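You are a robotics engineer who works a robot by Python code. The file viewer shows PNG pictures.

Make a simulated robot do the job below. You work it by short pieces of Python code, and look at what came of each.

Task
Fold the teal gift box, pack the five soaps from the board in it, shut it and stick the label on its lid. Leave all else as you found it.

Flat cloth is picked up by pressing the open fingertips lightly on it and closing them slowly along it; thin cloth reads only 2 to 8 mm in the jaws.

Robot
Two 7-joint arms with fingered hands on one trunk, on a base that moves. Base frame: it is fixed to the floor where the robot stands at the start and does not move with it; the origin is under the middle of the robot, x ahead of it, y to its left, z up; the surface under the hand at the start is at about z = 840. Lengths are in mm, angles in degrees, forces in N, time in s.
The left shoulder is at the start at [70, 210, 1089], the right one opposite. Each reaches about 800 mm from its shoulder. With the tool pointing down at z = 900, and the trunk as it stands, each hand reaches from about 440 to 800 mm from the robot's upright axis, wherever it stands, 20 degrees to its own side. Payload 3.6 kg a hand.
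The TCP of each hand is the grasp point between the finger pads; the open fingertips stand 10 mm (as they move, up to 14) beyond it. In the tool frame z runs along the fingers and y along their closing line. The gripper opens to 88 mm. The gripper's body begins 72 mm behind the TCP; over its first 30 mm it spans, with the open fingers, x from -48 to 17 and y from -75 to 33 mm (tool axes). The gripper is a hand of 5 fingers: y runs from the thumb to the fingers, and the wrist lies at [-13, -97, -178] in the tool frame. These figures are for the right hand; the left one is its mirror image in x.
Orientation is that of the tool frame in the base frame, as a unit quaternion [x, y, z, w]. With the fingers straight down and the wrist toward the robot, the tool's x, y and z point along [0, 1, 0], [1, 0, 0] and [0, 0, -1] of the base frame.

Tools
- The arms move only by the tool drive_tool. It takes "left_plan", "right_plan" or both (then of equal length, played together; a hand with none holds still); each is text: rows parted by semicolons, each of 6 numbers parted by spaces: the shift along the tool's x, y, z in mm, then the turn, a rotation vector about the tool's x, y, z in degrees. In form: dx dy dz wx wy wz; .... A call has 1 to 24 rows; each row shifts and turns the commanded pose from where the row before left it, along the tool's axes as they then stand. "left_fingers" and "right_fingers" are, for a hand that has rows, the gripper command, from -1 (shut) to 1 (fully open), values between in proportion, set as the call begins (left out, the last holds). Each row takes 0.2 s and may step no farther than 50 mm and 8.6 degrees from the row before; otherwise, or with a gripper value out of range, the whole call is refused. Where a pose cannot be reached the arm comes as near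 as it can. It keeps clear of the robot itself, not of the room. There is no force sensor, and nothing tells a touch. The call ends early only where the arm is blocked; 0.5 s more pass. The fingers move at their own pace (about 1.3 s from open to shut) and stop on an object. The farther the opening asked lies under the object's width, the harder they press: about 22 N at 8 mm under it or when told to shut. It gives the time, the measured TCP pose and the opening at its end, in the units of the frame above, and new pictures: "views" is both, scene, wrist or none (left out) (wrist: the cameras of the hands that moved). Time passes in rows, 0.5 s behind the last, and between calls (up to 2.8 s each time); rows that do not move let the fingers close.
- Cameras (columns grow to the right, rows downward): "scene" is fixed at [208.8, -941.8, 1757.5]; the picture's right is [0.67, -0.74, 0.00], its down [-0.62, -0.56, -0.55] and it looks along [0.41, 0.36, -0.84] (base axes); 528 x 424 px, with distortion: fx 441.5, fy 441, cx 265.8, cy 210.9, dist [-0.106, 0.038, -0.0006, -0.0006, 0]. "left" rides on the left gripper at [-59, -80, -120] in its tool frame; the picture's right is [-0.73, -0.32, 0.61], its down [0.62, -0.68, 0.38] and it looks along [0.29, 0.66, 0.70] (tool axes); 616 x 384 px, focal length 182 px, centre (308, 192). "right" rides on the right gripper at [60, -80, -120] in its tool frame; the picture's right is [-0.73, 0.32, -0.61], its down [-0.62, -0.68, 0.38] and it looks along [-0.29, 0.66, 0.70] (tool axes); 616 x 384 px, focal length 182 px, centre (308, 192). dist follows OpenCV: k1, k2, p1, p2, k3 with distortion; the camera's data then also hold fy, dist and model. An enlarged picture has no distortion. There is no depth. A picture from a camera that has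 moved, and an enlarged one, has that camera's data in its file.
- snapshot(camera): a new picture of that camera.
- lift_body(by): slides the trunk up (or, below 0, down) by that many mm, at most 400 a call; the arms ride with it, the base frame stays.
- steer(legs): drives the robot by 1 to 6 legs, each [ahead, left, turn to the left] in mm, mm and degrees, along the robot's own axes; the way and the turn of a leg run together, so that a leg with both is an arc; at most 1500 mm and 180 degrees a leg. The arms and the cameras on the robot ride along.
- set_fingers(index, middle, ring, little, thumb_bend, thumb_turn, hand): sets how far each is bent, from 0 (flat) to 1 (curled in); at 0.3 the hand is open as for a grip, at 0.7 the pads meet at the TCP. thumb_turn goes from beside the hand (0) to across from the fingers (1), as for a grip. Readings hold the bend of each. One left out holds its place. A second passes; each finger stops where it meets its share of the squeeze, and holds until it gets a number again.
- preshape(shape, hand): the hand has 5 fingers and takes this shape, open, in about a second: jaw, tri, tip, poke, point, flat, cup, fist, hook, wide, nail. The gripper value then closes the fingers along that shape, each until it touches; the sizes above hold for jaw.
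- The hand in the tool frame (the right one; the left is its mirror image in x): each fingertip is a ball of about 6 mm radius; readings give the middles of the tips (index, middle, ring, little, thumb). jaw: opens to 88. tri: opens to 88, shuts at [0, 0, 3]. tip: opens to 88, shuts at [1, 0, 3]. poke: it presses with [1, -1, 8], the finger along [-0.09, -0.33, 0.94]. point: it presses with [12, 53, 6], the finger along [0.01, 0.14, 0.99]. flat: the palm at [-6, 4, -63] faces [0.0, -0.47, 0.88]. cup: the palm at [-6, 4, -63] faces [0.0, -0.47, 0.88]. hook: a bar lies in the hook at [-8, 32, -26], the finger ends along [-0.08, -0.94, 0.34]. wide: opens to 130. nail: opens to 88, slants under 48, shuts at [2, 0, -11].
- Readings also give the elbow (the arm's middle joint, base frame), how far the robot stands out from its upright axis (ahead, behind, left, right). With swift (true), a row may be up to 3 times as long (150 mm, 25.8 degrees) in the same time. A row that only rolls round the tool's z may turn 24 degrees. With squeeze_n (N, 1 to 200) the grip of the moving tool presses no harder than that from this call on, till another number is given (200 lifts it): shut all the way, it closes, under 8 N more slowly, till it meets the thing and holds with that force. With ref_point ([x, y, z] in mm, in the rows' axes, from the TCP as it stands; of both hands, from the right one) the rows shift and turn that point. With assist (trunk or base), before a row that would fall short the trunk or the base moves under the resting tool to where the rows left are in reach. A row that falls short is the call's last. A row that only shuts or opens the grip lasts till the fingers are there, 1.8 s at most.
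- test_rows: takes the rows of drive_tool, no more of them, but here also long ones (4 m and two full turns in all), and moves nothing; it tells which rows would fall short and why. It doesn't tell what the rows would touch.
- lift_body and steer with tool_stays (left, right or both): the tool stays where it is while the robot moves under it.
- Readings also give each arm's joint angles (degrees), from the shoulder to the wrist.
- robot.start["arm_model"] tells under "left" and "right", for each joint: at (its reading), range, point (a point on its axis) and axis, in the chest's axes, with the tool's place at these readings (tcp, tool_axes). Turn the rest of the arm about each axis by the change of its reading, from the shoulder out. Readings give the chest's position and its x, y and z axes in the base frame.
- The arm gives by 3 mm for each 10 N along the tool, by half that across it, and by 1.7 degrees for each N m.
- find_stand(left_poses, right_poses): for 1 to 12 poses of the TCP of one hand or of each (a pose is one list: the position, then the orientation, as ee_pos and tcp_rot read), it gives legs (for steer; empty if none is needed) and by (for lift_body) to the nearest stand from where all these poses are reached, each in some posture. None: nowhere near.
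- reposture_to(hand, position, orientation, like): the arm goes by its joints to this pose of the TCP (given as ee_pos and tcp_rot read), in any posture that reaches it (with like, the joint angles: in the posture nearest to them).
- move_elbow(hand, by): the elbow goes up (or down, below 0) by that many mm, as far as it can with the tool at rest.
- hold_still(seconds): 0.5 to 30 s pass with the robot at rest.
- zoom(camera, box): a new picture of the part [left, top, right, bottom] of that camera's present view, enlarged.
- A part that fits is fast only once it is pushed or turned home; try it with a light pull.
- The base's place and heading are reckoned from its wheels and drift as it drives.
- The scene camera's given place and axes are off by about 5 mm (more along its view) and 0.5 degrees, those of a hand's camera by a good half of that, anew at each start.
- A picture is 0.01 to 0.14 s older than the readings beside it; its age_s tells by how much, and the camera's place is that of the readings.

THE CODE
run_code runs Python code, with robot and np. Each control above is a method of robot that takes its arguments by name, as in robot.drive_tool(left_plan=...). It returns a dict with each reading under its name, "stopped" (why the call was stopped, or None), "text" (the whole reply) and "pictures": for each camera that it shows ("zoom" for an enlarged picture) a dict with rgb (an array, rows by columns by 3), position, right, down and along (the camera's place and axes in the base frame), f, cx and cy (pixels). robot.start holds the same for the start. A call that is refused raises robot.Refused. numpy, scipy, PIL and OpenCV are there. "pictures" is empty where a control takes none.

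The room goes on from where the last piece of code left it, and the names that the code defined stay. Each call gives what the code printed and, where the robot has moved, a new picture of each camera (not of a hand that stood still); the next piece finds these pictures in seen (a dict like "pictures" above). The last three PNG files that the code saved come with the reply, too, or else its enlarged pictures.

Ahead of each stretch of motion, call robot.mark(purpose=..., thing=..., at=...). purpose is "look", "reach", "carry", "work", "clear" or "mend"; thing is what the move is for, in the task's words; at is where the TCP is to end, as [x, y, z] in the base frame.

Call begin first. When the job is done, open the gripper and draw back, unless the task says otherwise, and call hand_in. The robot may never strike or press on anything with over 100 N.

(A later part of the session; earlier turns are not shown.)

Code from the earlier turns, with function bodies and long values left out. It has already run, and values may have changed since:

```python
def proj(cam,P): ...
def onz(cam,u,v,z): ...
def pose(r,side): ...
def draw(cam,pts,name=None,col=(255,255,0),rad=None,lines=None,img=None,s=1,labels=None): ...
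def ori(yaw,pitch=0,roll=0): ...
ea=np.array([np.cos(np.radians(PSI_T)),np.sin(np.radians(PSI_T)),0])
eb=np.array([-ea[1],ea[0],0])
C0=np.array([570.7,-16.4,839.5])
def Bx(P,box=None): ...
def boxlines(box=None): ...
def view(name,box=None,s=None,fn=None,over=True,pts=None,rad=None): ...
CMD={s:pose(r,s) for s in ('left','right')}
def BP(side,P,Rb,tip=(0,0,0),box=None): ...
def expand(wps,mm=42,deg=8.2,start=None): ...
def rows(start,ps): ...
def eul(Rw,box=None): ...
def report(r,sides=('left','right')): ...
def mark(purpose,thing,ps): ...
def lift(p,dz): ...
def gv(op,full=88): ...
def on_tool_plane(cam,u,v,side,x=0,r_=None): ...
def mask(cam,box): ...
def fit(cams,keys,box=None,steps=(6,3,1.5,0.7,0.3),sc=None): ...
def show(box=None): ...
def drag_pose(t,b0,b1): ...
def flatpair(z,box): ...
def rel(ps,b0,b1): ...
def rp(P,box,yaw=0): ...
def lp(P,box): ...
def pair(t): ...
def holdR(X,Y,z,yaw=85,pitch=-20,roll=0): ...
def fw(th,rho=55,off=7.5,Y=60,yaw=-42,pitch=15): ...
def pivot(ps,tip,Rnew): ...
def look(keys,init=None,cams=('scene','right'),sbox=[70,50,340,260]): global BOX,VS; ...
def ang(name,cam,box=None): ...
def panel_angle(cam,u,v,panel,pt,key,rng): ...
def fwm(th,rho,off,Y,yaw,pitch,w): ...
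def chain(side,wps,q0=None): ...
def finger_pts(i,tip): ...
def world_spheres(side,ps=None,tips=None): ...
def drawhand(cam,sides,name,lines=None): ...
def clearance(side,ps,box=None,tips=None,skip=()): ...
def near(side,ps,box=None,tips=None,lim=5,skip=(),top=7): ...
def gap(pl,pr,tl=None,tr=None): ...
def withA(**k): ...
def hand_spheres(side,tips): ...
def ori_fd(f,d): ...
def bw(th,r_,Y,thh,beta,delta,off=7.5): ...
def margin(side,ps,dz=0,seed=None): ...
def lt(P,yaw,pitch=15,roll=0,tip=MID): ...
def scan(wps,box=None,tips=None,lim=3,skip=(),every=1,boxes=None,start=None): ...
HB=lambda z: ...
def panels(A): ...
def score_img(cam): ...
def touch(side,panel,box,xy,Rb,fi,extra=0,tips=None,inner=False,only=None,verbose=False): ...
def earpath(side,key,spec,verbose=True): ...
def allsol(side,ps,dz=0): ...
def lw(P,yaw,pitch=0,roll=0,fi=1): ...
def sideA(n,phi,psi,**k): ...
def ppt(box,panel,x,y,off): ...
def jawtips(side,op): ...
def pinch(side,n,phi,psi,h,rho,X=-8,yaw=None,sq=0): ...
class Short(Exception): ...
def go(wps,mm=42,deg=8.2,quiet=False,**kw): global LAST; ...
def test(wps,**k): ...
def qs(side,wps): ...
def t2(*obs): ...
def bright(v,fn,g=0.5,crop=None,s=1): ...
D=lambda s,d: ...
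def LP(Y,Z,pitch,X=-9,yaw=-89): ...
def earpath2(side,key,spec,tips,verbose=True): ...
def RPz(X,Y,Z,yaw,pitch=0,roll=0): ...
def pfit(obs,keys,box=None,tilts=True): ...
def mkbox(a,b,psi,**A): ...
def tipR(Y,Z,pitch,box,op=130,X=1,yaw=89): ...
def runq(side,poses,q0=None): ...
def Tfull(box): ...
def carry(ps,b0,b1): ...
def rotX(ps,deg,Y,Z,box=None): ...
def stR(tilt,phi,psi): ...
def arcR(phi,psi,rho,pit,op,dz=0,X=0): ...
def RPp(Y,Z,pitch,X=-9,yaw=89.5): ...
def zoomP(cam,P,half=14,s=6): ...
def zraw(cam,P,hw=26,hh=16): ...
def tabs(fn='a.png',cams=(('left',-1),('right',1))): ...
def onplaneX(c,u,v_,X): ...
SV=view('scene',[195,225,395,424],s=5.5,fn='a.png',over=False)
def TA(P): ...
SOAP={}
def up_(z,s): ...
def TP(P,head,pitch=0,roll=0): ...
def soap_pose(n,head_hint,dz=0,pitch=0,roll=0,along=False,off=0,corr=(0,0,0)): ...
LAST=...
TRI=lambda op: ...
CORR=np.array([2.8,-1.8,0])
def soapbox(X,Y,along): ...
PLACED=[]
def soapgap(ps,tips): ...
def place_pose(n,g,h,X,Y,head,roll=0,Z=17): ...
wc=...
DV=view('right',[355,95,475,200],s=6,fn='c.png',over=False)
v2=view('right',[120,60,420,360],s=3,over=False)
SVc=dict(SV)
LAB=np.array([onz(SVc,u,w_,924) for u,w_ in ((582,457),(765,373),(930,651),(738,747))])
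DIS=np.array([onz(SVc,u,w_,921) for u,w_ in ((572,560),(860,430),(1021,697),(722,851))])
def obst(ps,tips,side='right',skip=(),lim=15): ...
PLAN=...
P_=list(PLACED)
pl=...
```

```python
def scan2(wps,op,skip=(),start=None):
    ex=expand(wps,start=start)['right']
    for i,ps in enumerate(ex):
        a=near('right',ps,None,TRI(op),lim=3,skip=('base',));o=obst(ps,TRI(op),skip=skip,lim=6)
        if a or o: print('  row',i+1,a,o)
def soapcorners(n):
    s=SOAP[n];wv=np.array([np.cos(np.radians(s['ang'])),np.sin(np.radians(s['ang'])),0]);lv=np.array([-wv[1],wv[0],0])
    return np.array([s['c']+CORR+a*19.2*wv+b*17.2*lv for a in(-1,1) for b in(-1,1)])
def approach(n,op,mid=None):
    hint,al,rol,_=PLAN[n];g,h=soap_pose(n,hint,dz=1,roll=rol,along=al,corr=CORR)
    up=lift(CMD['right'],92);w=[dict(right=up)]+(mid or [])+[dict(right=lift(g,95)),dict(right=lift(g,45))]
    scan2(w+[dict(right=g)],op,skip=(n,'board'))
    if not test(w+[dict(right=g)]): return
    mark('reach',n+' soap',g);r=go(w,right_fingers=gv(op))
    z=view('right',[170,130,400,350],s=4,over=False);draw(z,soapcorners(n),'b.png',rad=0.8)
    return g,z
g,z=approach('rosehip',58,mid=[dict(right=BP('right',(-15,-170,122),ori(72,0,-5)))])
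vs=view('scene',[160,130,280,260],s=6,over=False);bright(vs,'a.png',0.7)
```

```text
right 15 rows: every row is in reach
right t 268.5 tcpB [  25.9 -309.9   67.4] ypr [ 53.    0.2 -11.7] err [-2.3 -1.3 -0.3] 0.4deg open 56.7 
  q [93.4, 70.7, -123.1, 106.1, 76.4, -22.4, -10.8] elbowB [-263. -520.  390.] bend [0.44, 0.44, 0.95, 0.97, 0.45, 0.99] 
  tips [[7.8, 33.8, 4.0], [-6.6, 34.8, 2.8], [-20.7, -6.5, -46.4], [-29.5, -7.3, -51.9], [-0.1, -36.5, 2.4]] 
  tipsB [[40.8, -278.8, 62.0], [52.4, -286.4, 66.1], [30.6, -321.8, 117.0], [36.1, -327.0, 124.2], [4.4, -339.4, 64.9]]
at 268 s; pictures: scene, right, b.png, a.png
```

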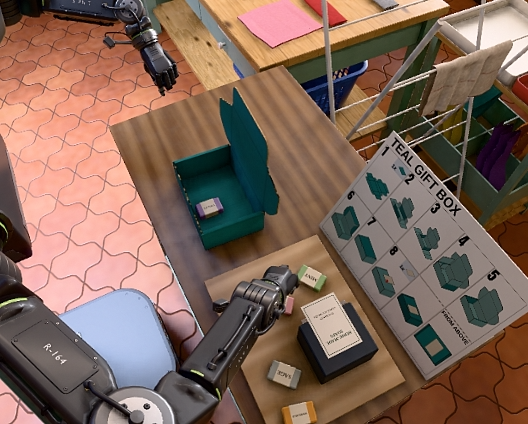

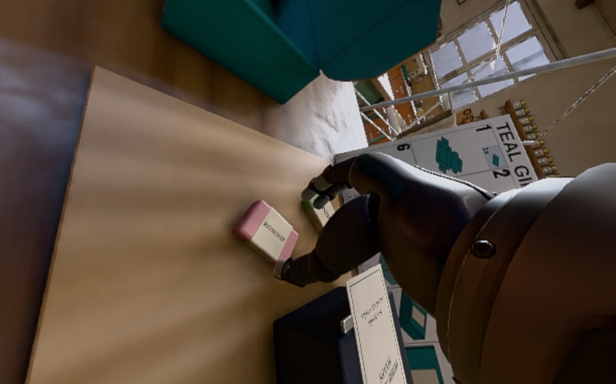

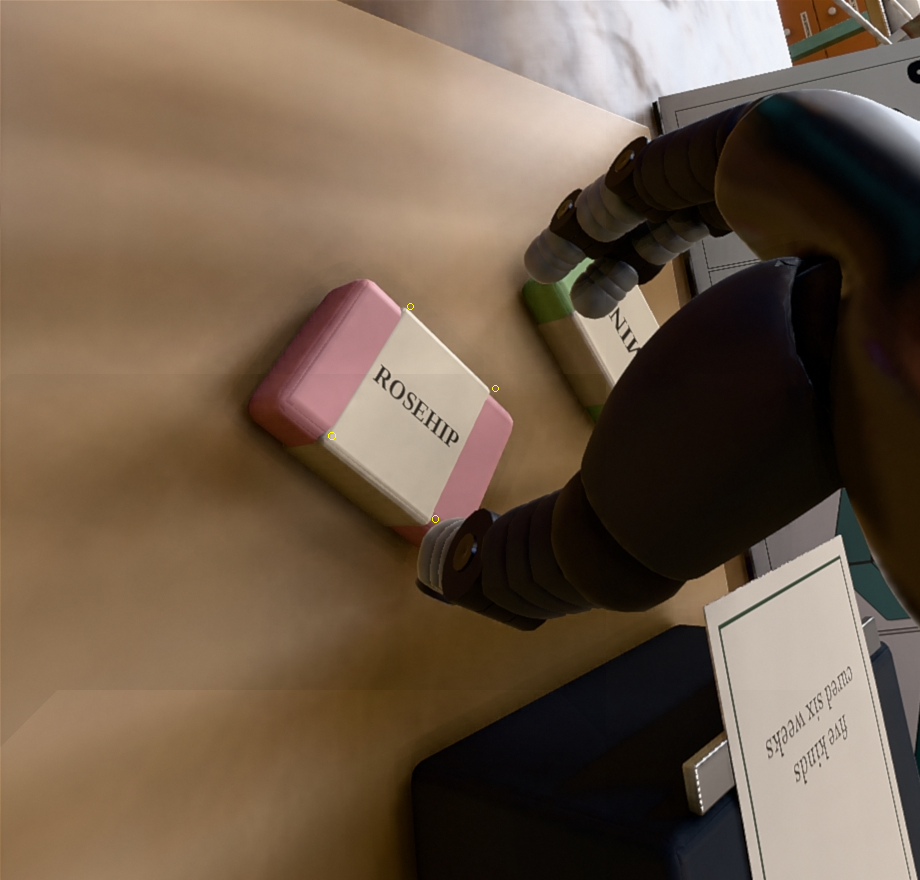

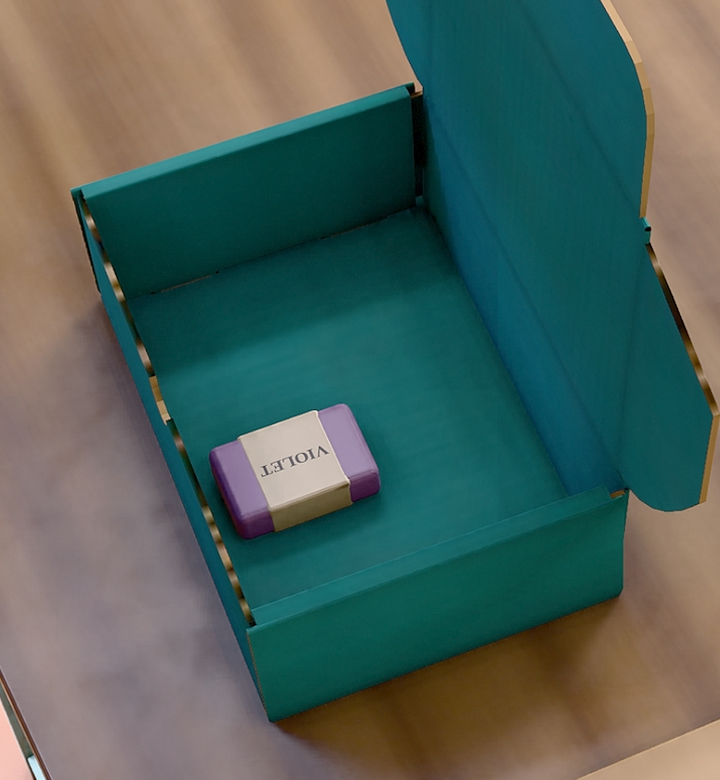

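```python
def sB(c,u,w_,Z): return Bx(onz(c,u,w_,839.8+Z)+CORR)
print('violet',np.mean([sB(vs,*p,21) for p in ((239,437),(317,410),(349,484),(270,510))],0).round(1),'corners',sB(vs,72,189,73).round(1),sB(vs,247,629,73).round(1),sB(vs,412,83,73).round(1),sB(vs,270,722,0).round(1),sB(vs,622,595,0).round(1))
def pickplace(n,g,XY=None,opr=45,mid=None,go_on=True):
    hint,al,rol,(X,Y,hd)=PLAN[n]
    if XY: X,Y=XY
    pl=BP('right',(X,Y,18),ori(hd,0,rol))
    wc=[dict(right=lift(g,35),mm=35)]+mid+[dict(right=lift(pl,92)),dict(right=lift(pl,12),mm=40),dict(right=pl,n=2)]
    st=dict(CMD);st['right']=g;SOAP[n]['done']=True;scan2(wc,62 if al else 40,skip=('board',),start=st)
    if not test([dict(right=g)]+wc): return
    r=go([dict(right=lift(g,12),mm=35),dict(right=g,n=2)],quiet=True)
    r=go([dict(right=g,n=1)],right_fingers=-1,squeeze_n=15,quiet=True);op=r['right_opening'];print('held',op,r['right_fingertips'])
    if abs(op-(59 if al else 36))>6: print('unexpected opening');return
    mark('carry',n+' soap',pl);r=go(wc,quiet=True);print('at place',Bx(pose(r,'right')[0]).round(1),r['right_opening'])
    mark('clear',n+' soap',lift(pl,92));r=go([dict(right=pl,n=1)],right_fingers=gv(opr));PLACED.append(soapbox(X,Y,al))
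    z=view('right',[120,60,420,360],s=3,over=False);bright(z,'b.png',0.7)
```

```text
violet [-25.9 -13.8  21. ] corners [-71.5 113.5  73. ] [ -72.8 -112.4   73. ] [ 77.  112.1  73. ] [ -72.7 -112.3   -0. ] [  76.3 -113.9    0. ]
at 268 s; pictures: none, as the robot has not moved
```

```python
pickplace('rosehip',g,XY=(34.5,-14),mid=[dict(right=BP('right',(15,-235,100),ori(62,0,-12))),dict(right=BP('right',(12,-110,118),ori(82,0,-12)))])
```

```text
right 17 rows: every row is in reach
held 33.1 [[7.9, 22.8, 3.3], [-8.4, 22.4, 2.7], [-20.9, -6.3, -51.0], [-30.6, -7.0, -56.1], [-0.3, -24.2, 3.5]]
at place [ 36.6 -13.7  18.7] 32.8
right t 278.0 tcpB [ 37.1 -14.9  19.5] ypr [ 89.9   0.2 -11.8] err [ 2.6 -0.9  1.5] 0.2deg open 44.9 
  q [79.5, 26.0, -111.9, 84.1, 94.7, -24.9, -37.2] elbowB [-125. -336.  331.] bend [0.49, 0.5, 0.95, 0.97, 0.49, 1.0] 
  tips [[7.8, 28.3, 2.7], [-6.9, 27.4, 3.4], [-21.6, -6.0, -46.4], [-30.8, -5.8, -52.6], [0.6, -28.6, 2.7]] 
  tipsB [[30.0, 13.4, 15.3], [44.6, 12.5, 17.7], [48.7, -21.1, 69.3], [56.4, -20.9, 77.3], [37.0, -43.5, 16.6]]
at 278 s; pictures: scene, right, b.png
```

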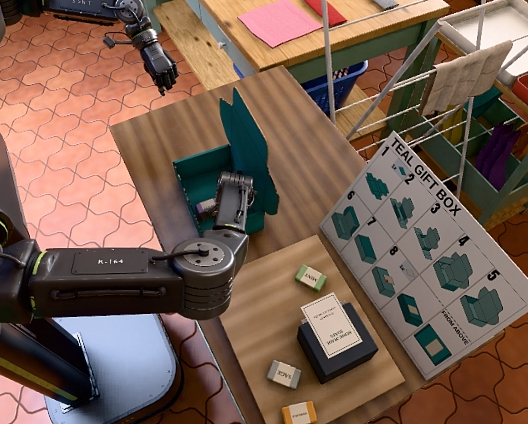

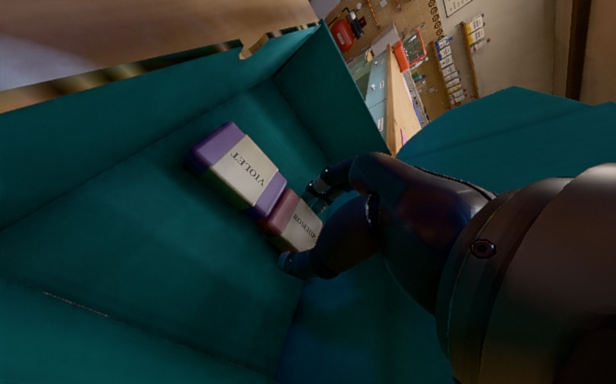

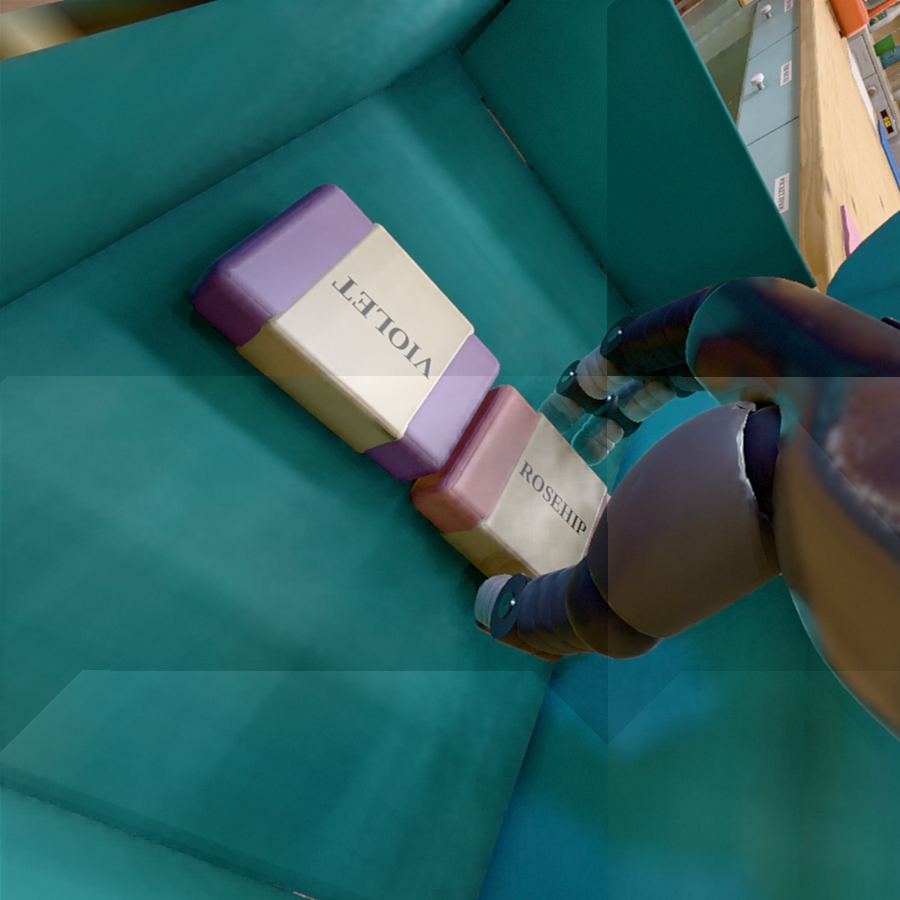

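```python
g,z=approach('mint',56,mid=[dict(right=BP('right',(10,-120,122),ori(80,0,-12))),dict(right=BP('right',(45,-255,125),ori(55,0,-12)))])
```

```text
right 17 rows: every row is in reach
right t 282.1 tcpB [ 117.9 -284.4   68.4] ypr [ 36.2   0.3 -11.7] err [ 0.6 -1.9  0.7] 0.4deg open 56.4 
  q [88.0, 54.8, -115.4, 90.0, 62.9, -28.1, 19.2] elbowB [-194. -471.  380.] bend [0.45, 0.45, 0.95, 0.97, 0.44, 1.0] 
  tips [[8.1, 33.1, 3.3], [-7.2, 33.7, 3.2], [-21.6, -6.0, -46.4], [-30.1, -6.6, -51.4], [-0.2, -34.7, 3.1]] 
  tipsB [[140.3, -258.9, 63.7], [149.7, -270.7, 66.9], [119.9, -297.5, 118.2], [123.7, -303.8, 124.8], [90.4, -305.5, 65.3]]
at 282 s; pictures: scene, right, b.png
```

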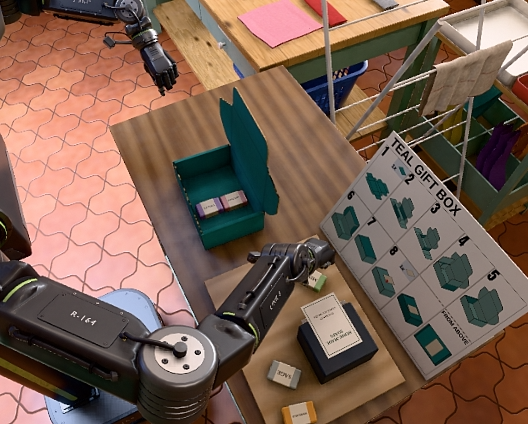

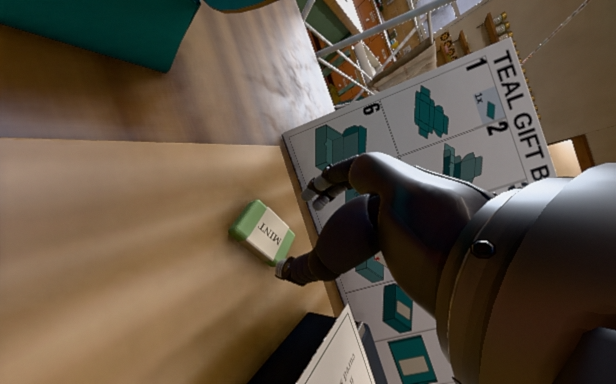

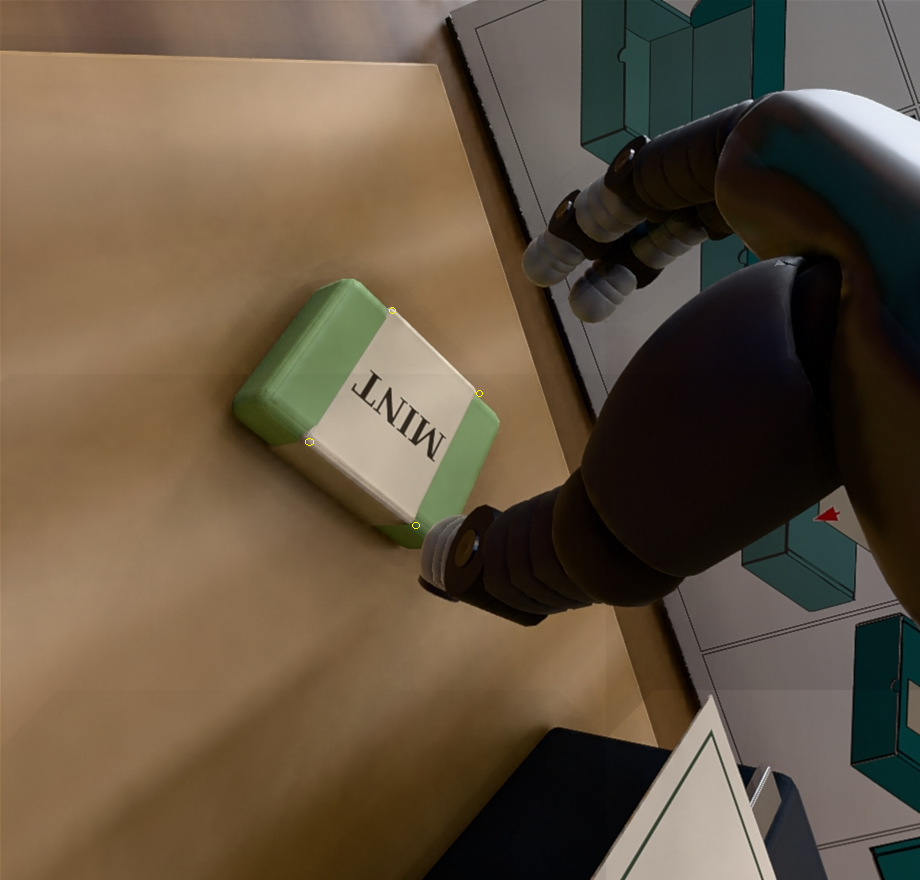

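```python
pickplace('mint',g,XY=(33,48),opr=44,mid=[dict(right=BP('right',(50,-255,105),ori(54,0,-12))),dict(right=BP('right',(10,-130,118),ori(78,0,-12))),dict(right=BP('right',(18,0,118),ori(90,0,-12)))])
```

```text
row 16 middle1/iL 2, middle2/iL 3 {}
  row 17 middle1/iL 2, middle2/iL 3 {}
  row 18 middle1/iL 2, middle2/iL 2 {}
right 20 rows: every row is in reach
held 32.3 [[7.8, 20.9, 2.9], [-7.0, 21.7, 3.6], [-20.7, -6.2, -51.3], [-30.4, -5.6, -57.8], [-0.1, -25.8, 1.9]]
at place [31.7 48.7 17.7] 32.3
right t 291.6 tcpB [31.5 48.4 17.9] ypr [ 89.6   0.2 -11.8] err [-1.5  0.4 -0.1] 0.4deg open 43.9 
  q [79.7, 15.3, -113.8, 77.5, 92.3, -23.5, -29.2] elbowB [-109. -285.  334.] bend [0.5, 0.5, 0.95, 0.97, 0.5, 1.0] 
  tips [[8.0, 26.8, 3.6], [-6.9, 28.3, 2.9], [-20.9, -6.1, -47.0], [-31.2, -5.9, -52.9], [-0.9, -28.6, 2.7]] 
  tipsB [[24.5, 75.2, 12.8], [39.0, 76.6, 16.6], [42.3, 42.0, 68.2], [51.1, 42.2, 76.1], [32.8, 19.8, 15.3]]
at 292 s; pictures: scene, right, b.png
```

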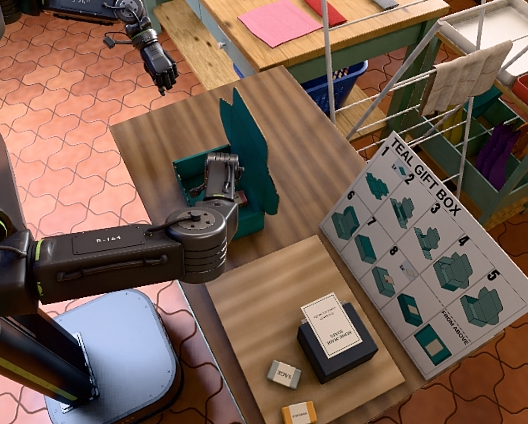

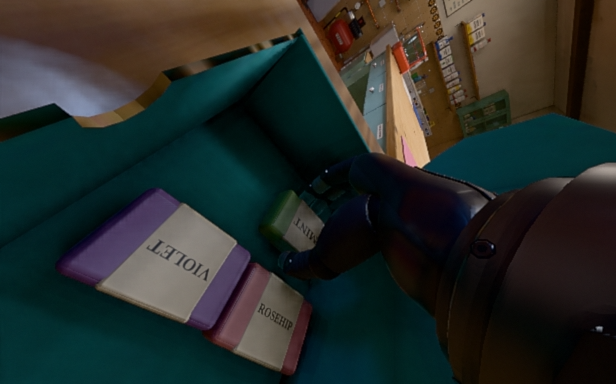

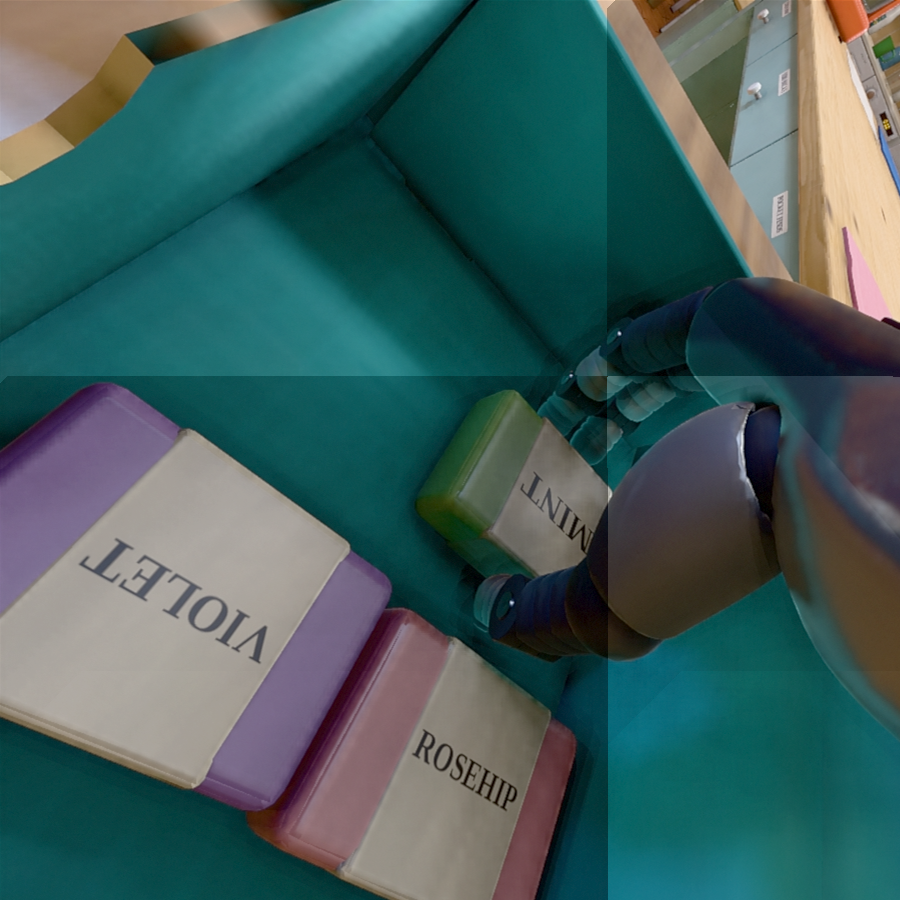

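```python
g,z=approach('sage',54,mid=[dict(right=BP('right',(10,-90,122),ori(82,0,-8))),dict(right=BP('right',(-15,-300,130),ori(58,0,-3)))])
vs=view('scene',[160,130,280,260],s=6,over=False);bright(vs,'a.png',0.7)
```

```text
row 1 middle1/iL 2, middle2/iL 2, middle1/sL 2, middle2/sL 3 {}
  row 20  {'disp': (5, 'middle1')}
  row 21  {'disp': (5, 'middle1')}
right 21 rows: every row is in reach
right t 296.8 tcpB [ -24.6 -450.4   66. ] ypr [44.9 -0.   0.4] err [-1.2 -0.5 -1.7] 0.4deg open 53.4 
  q [83.4, 86.4, -111.8, 92.4, 124.3, -35.2, -58.8] elbowB [-343. -554.  385.] bend [0.45, 0.45, 0.95, 0.96, 0.46, 0.99] 
  tips [[8.0, 33.0, 3.9], [-7.2, 32.8, 2.4], [-20.9, -6.1, -47.0], [-31.2, -7.1, -52.3], [0.7, -33.2, 3.4]] 
  tipsB [[-6.9, -421.4, 62.2], [3.7, -432.4, 63.5], [-13.9, -469.8, 112.8], [-7.3, -477.8, 118.1], [-48.6, -473.3, 62.6]]
at 297 s; pictures: scene, right, b.png, a.png
```

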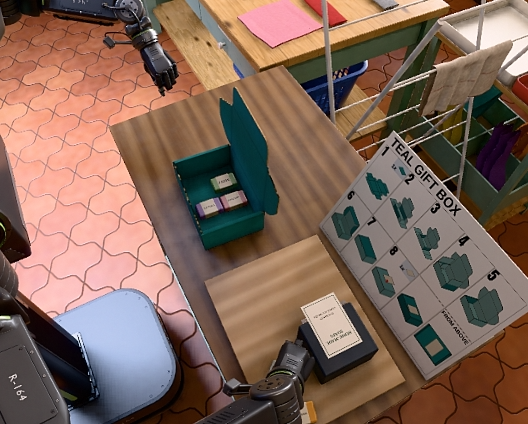

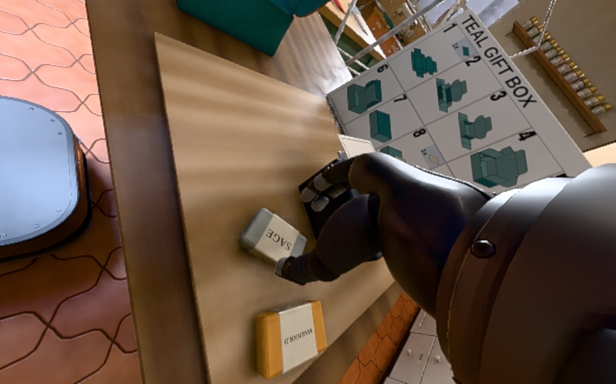

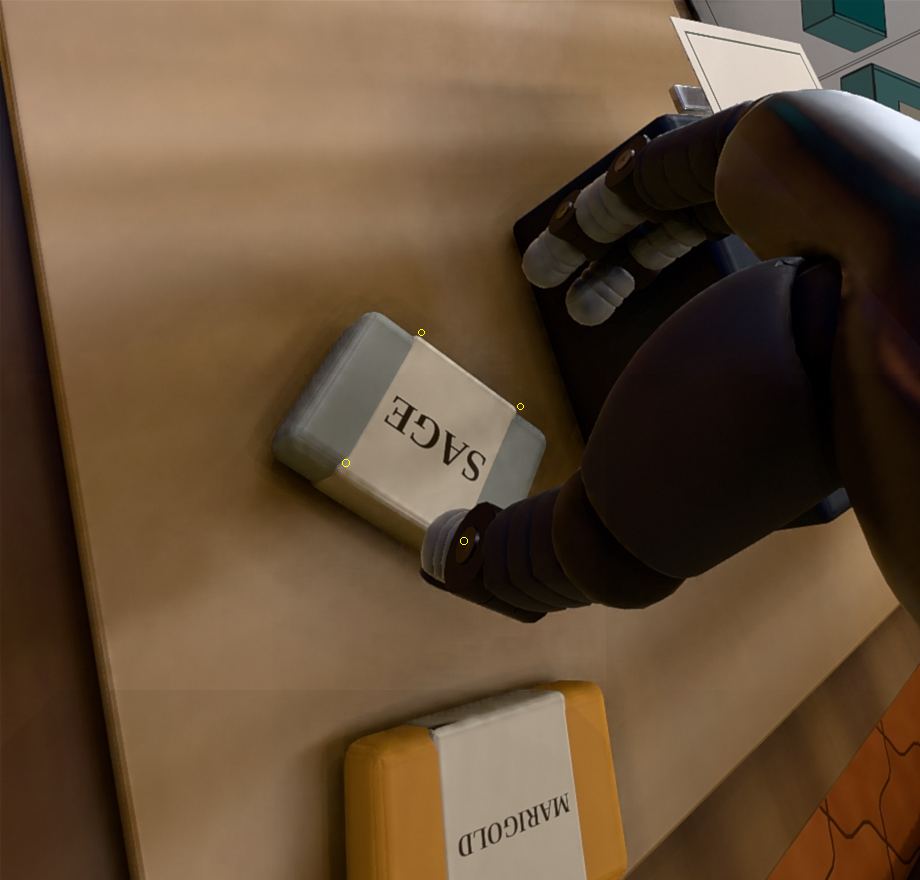

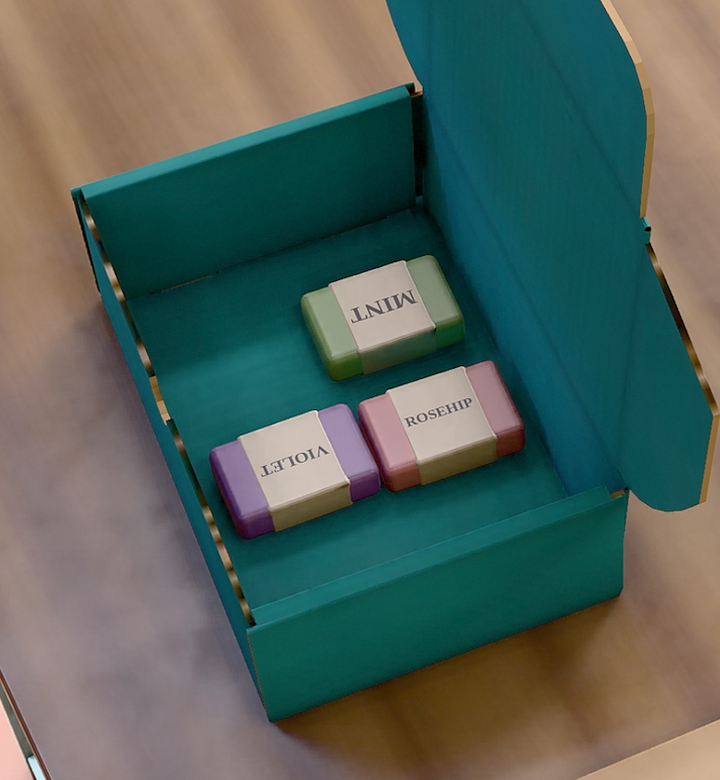

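```python
mi=np.mean([sB(vs,*p,21) for p in ((329,283),(404,260),(436,329),(360,353))],0);ro=np.mean([sB(vs,*p,21) for p in ((388,391),(464,366),(495,437),(417,462))],0);print('mint',mi.round(1),'rosehip',ro.round(1))
zm=view('right',[245,285,345,384],s=6,fn='c.png',over=False)
print('sage off',(np.mean([onz(z,*p,866)-q for p,q in zip(((416,337),(517,412),(342,466)),[min(soapcorners('sage'),key=lambda q:np.linalg.norm(proj(z,q)[0]-p)) for p in ((416,337),(517,412),(342,466))])],0)).round(1))
```

```text
mint [34.3 45.2 21. ] rosehip [ 37.2 -16.3  21. ]
sage off [-1.7 -0.1  0. ]
at 297 s; pictures: c.png
```

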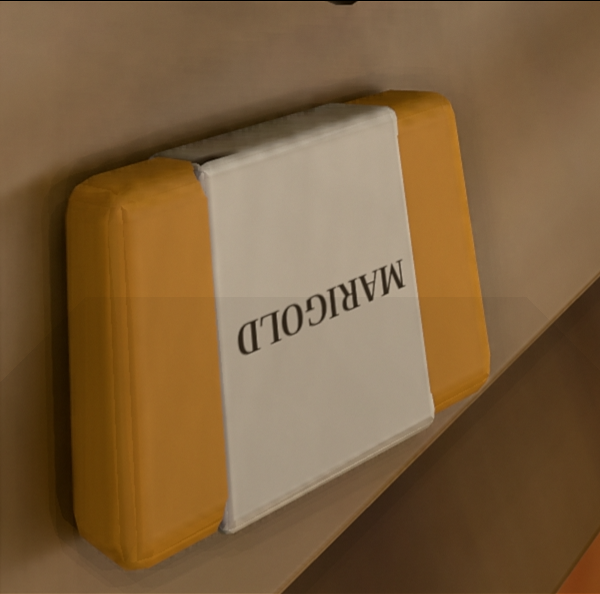

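```python
P=np.array([onz(zm,u,w_,866) for u,w_ in ((200,168),(394,108),(433,419),(229,531))]);cm=P.mean(0);wv=(P[3]-P[0])+(P[2]-P[1])
print('marigold',(cm-SOAP['marigold']['c']-CORR).round(1),np.degrees(np.arctan2(wv[1],wv[0])),SOAP['marigold']['ang'])
SOAP['marigold']['c']=(cm-CORR+SOAP['marigold']['c'])/2
g=(g[0]+np.array([-1.2,0,0.7]),g[1])
pickplace('sage',g,XY=(-32.5,48),opr=44,mid=[dict(right=BP('right',(-35,-400,100),ori(50))),dict(right=BP('right',(-35,-150,118),ori(76))),dict(right=BP('right',(-33,0,118),ori(90)))])
```

```text
marigold [-2.3 -0.8  0. ] -125.86592766112582 -126.82393174213834
  row 17 middle1/iL 2, middle2/iL 3 {}
  row 18 middle1/iL 2, middle2/iL 3 {}
  row 19 middle1/iL 2, middle2/iL 2 {}
right 21 rows: every row is in reach
held 33.0 [[7.5, 22.8, 3.1], [-8.1, 22.1, 3.0], [-21.3, -6.3, -50.9], [-30.6, -6.8, -55.5], [0.2, -24.0, 1.6]]
at place [-32.8  50.3  23. ] 33.0
right t 306.5 tcpB [-31.8  48.9  19.8] ypr [90.   0.2  0.3] err [0.7 0.9 1.8] 0.3deg open 44.1 
  q [76.4, 18.7, -108.8, 85.0, 95.5, -31.0, -26.8] elbowB [-118. -297.  321.] bend [0.5, 0.51, 0.95, 0.96, 0.5, 1.0] 
  tips [[8.3, 27.1, 3.0], [-7.5, 27.3, 3.0], [-21.4, -7.0, -46.8], [-30.6, -6.4, -51.8], [-1.0, -29.6, 2.8]] 
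  tipsB [[-40.1, 76.0, 16.9], [-24.3, 76.2, 16.8], [-10.2, 41.7, 66.5], [-1.0, 42.3, 71.4], [-30.8, 19.3, 16.9]]
at 306 s; pictures: scene, right, b.png
```

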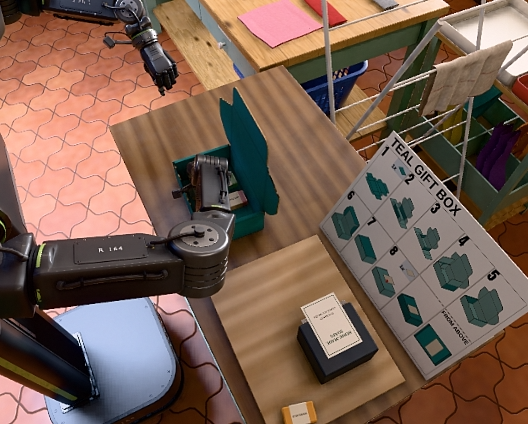

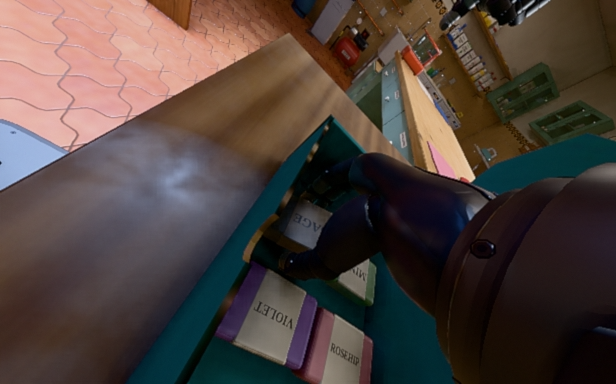

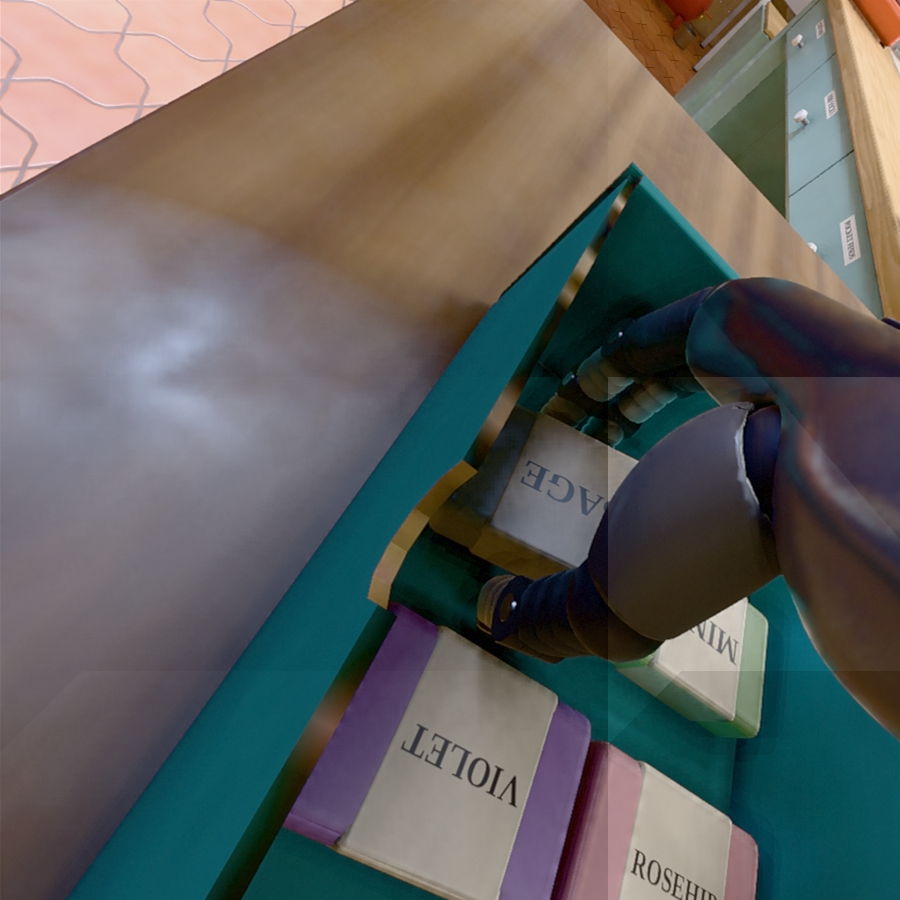

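```python
hint,al,rol,_=PLAN['marigold'];g,h=soap_pose('marigold',hint,dz=1,roll=rol,along=al,corr=CORR)
print(h,Bx(g[0]),eul(g[1]),TA(g[0]))
mid=[dict(right=BP('right',(-30,-60,122),ori(78))),dict(right=BP('right',(-50,-300,135),ori(30,0,-5)))]
up=lift(CMD['right'],92);w=[dict(right=up)]+mid+[dict(right=lift(g,95)),dict(right=lift(g,45))]
scan2(w+[dict(right=g)],84,skip=('marigold','board'));print(test(w+[dict(right=g)]))
report(LAST)
```

```text
-16.323931742138342 [ -28.73 -530.37   22.7 ] [-11.72  -0.   -10.  ] [ 100.9 -920.   862.5]
  row 1 middle2/iL -6, middletip/iL -6, middle2/efL -3, middletip/efL -3, middle2/sL -3, middle2/oL -0, middletip/oL -0 {}
right 22 rows: every row is in reach
True
left t 306.5 tcpB [-38.7 262.3 165.3] ypr [-76.    8.1   0.1] err [ 1.3 -2.7  0.3] 0.1deg open 0.2 
  q [91.1, 70.2, -104.1, 96.0, -47.1, 55.8, 106.6] elbowB [-337.  457.  394.] bend [0.71, 0.93, 0.95, 0.96, 1.0, 1.0] 
  tips [[-1.6, -0.2, 2.1], [7.8, -4.3, -40.7], [20.9, -6.3, -46.4], [30.9, -7.9, -51.0], [-5.4, -3.1, -33.4]] 
  tipsB [[-40.2, 261.8, 163.2], [-33.6, 273.8, 205.0], [-21.6, 279.7, 210.4], [-12.4, 284.3, 214.7], [-45.9, 268.5, 197.9]]
right t 306.5 tcpB [-31.8  48.9  19.8] ypr [90.   0.2  0.3] err [0.7 0.9 1.8] 0.3deg open 44.1 
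  q [76.4, 18.7, -108.8, 85.0, 95.5, -31.0, -26.8] elbowB [-118. -297.  321.] bend [0.5, 0.51, 0.95, 0.96, 0.5, 1.0] 
  tips [[8.3, 27.1, 3.0], [-7.5, 27.3, 3.0], [-21.4, -7.0, -46.8], [-30.6, -6.4, -51.8], [-1.0, -29.6, 2.8]] 
  tipsB [[-40.1, 76.0, 16.9], [-24.3, 76.2, 16.8], [-10.2, 41.7, 66.5], [-1.0, 42.3, 71.4], [-30.8, 19.3, 16.9]]
at 306 s; pictures: scene
```

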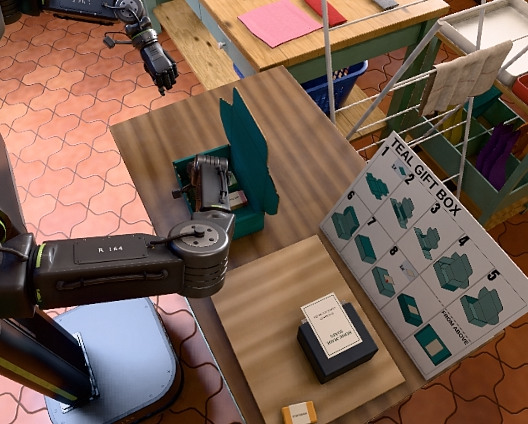

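```python
mark('clear','sage soap',up)
r=go([dict(right=up),mid[0]],quiet=True)
mark('reach','marigold soap',g)
r=go([mid[1],dict(right=lift(g,95)),dict(right=lift(g,45))],right_fingers=gv(84))
z=view('right',[170,130,400,350],s=4,over=False);draw(z,soapcorners('marigold'),'b.png',rad=0.8)
v=view('scene',[160,130,280,260],s=6,fn='a.png',over=False)
```

```text
right t 312.3 tcpB [ -30.4 -530.2   66.8] ypr [-12.   -0.1 -10. ] err [-1.6  0.1 -0.9] 0.3deg open 83.9 
  q [84.7, 92.2, -113.6, 106.2, 40.0, -41.5, 55.8] elbowB [-372. -557.  384.] bend [0.34, 0.32, 0.95, 0.96, 0.32, 0.97] 
  tips [[7.4, 44.4, 4.4], [-7.2, 47.8, 2.4], [-21.4, -7.0, -46.8], [-30.6, -6.4, -51.8], [0.0, -48.7, 2.2]] 
  tipsB [[14.4, -533.0, 61.1], [14.8, -547.5, 65.6], [-39.9, -541.5, 116.6], [-41.0, -549.6, 123.1], [-78.1, -520.5, 64.7]]
at 312 s; pictures: scene, right, b.png, a.png
```

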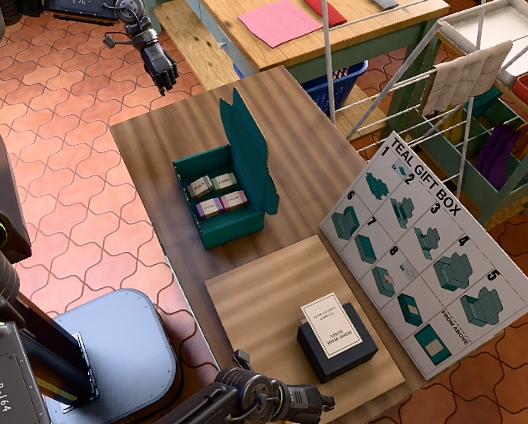

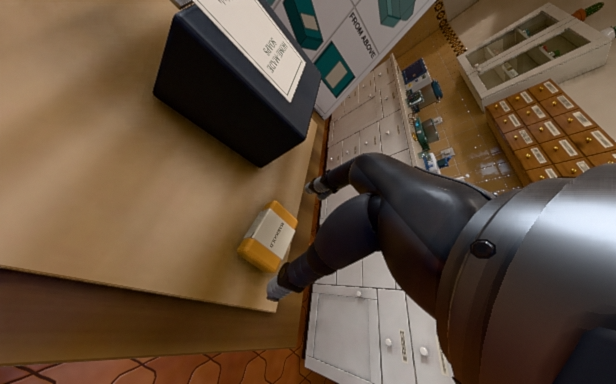

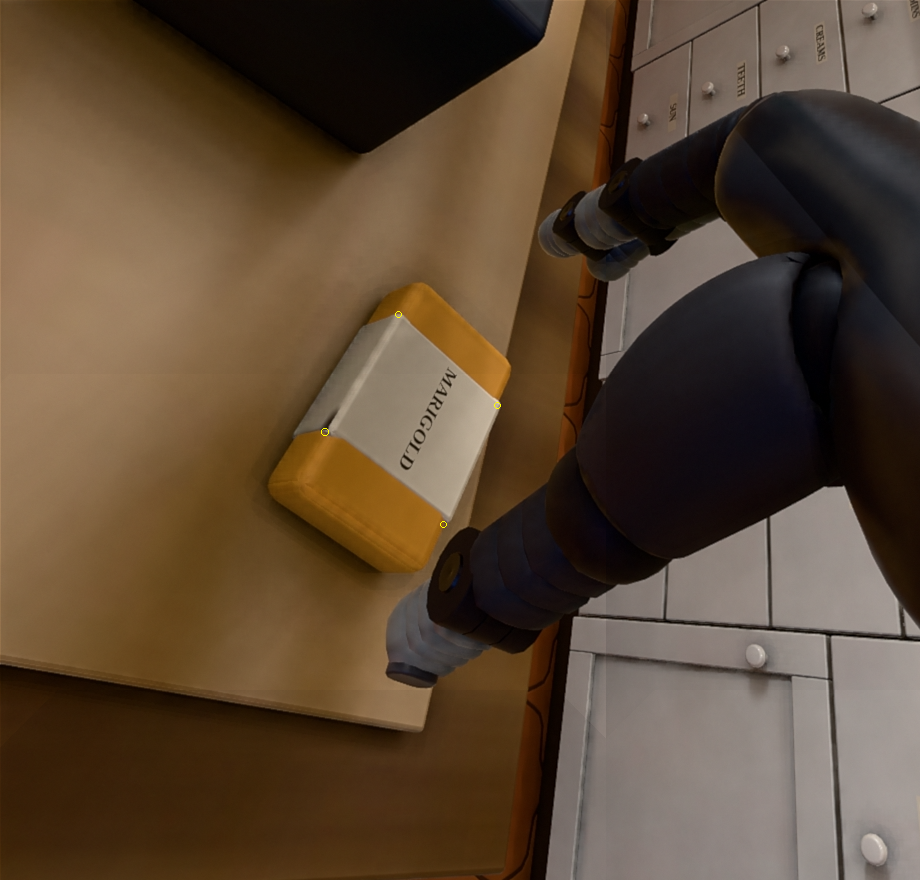

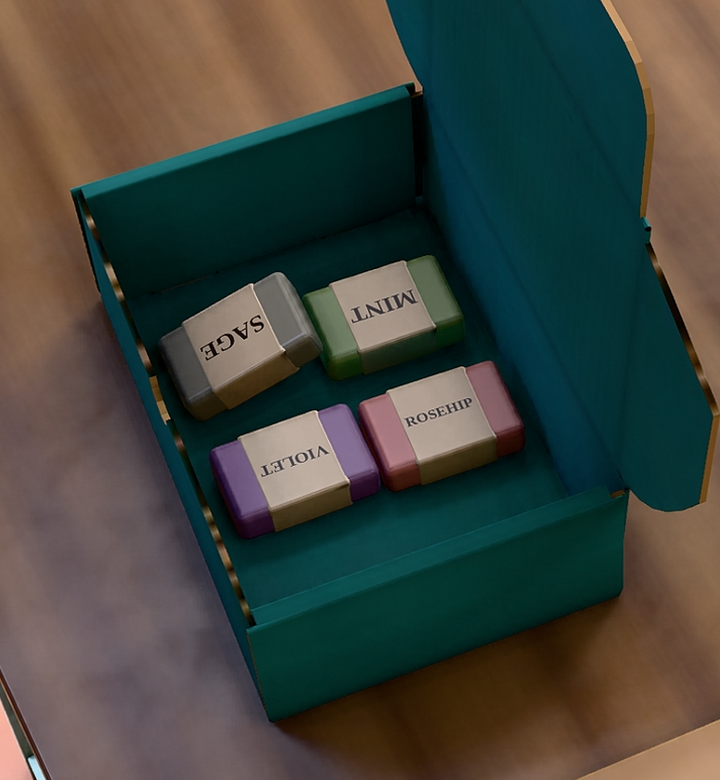

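```python
for n,pts in dict(violet=[(211,445),(349,404),(381,466),(241,514)],rosehip=[(360,400),(493,361),(524,421),(391,465)],mint=[(304,291),(433,255),(465,312),(333,352)],sage=[(160,340),(281,271),(319,333),(190,400)]).items():
    print(n,[sB(v,u,w_,21).round(0).tolist() for u,w_ in pts])
print([sB(v,u,w_,75).round(0).tolist() for u,w_ in [(72,190),(412,85),(625,492),(247,628)]])
print([sB(v,u,w_,0).round(0).tolist() for u,w_ in [(271,720),(622,595)]])
draw(v,None,'a.png',lines=boxlines())
```

```text
violet [[-55.0, 6.0, 21.0], [4.0, 3.0, 21.0], [6.0, -31.0, 21.0], [-54.0, -30.0, 21.0]]
rosehip [[9.0, 3.0, 21.0], [67.0, 0.0, 21.0], [67.0, -33.0, 21.0], [10.0, -32.0, 21.0]]
mint [[7.0, 66.0, 21.0], [64.0, 62.0, 21.0], [65.0, 28.0, 21.0], [7.0, 31.0, 21.0]]
sage [[-57.0, 65.0, 21.0], [1.0, 80.0, 21.0], [5.0, 42.0, 21.0], [-55.0, 31.0, 21.0]]
[[-72.0, 111.0, 75.0], [76.0, 109.0, 75.0], [78.0, -114.0, 75.0], [-73.0, -113.0, 75.0]]
[[-72.0, -112.0, 0.0], [76.0, -114.0, 0.0]]
at 312 s; pictures: a.png
```

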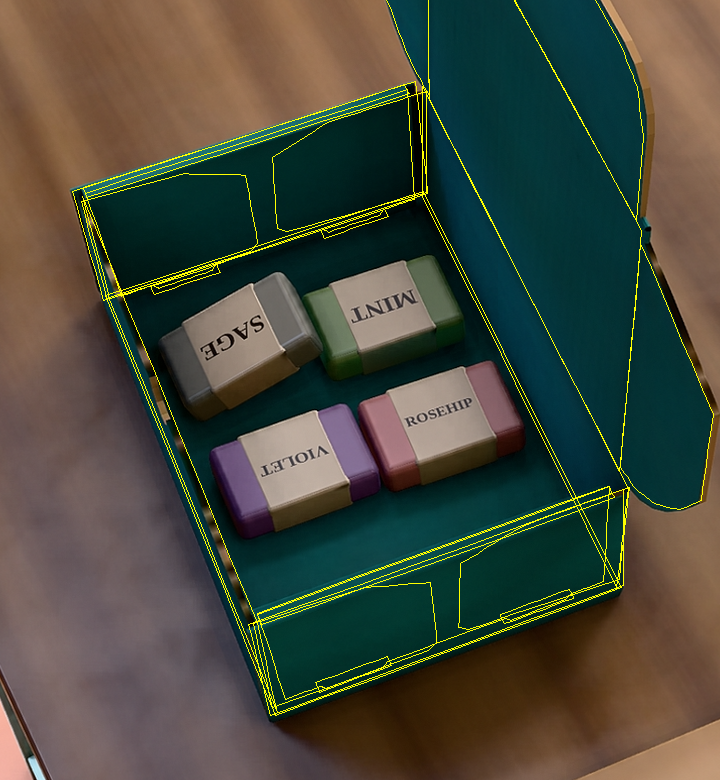

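```python
mid=[dict(right=BP('right',(-25,-440,112),ori(-10,0,-10))),dict(right=BP('right',(-10,-200,118),ori(-3,0,-10)))]
pickplace('marigold',g,XY=(0,-59),opr=69,mid=mid)
```

```text
right 20 rows: every row is in reach
held 55.9 [[6.7, 37.7, 4.0], [-6.7, 37.7, 2.5], [-21.1, -5.8, -52.3], [-30.1, -7.0, -56.8], [0.1, -31.7, 3.6]]
at place [  1.5 -57.2  16.5] 55.1
right t 321.9 tcpB [  1.5 -58.6  18.4] ypr [-0.1 -0.1 -9.7] err [1.5 0.4 0.4] 0.3deg open 69.7 
  q [89.5, 12.7, -128.6, 101.0, 42.4, -71.1, 111.8] elbowB [-103. -273.  380.] bend [0.39, 0.39, 0.95, 0.96, 0.38, 0.98] 
  tips [[6.6, 40.2, 3.2], [-7.5, 40.8, 3.4], [-20.5, -6.6, -47.1], [-31.6, -6.9, -51.7], [-0.7, -41.1, 3.1]] 
  tipsB [[41.8, -52.7, 14.1], [42.3, -66.6, 16.3], [-5.0, -70.9, 68.3], [-5.3, -81.0, 74.7], [-39.6, -59.8, 15.5]]
at 322 s; pictures: scene, right, b.png
```

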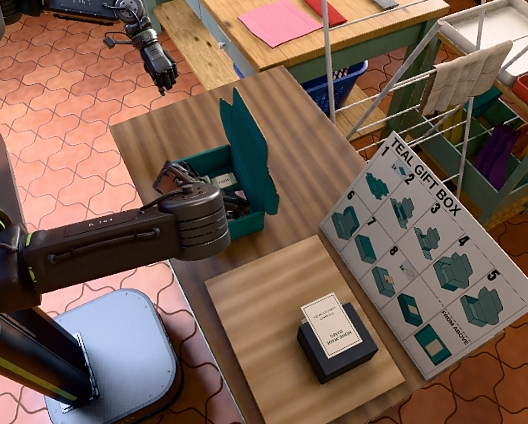

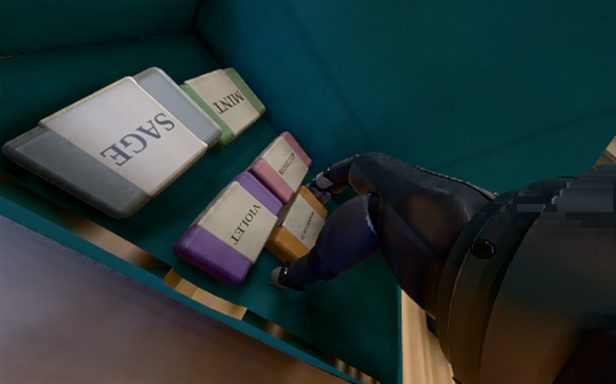

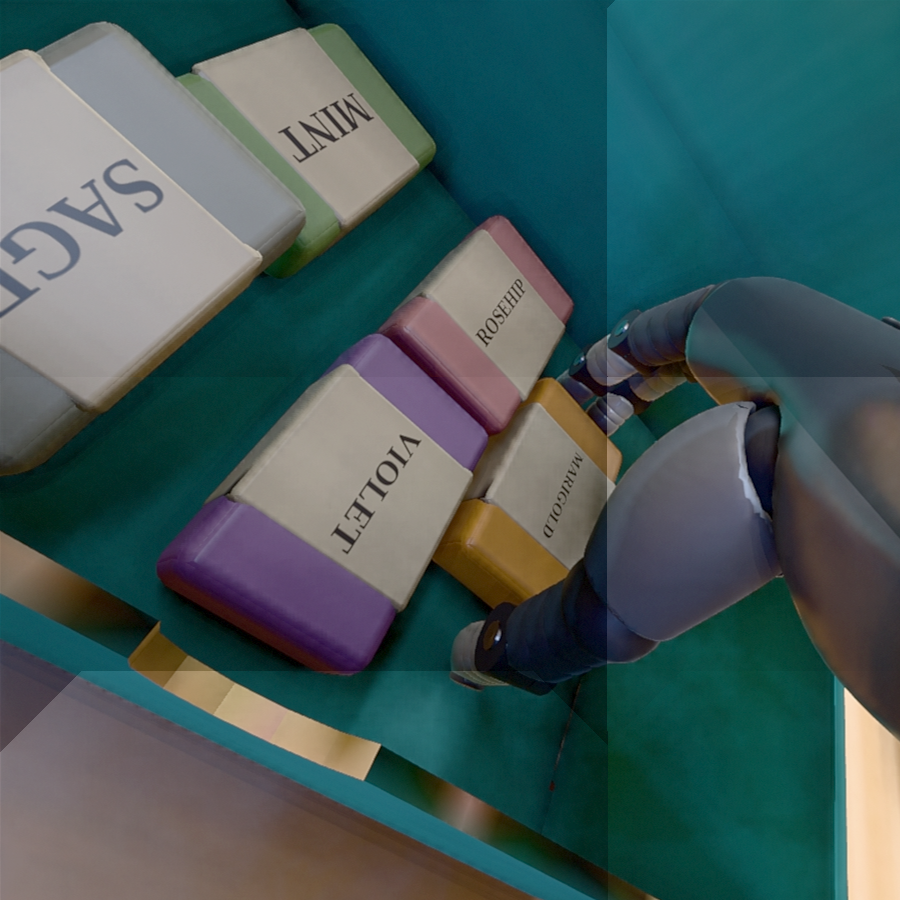

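```python
v=view('scene',[330,200,480,385],s=6,fn='a.png',over=False)
```

```text
at 322 s; pictures: a.png
```

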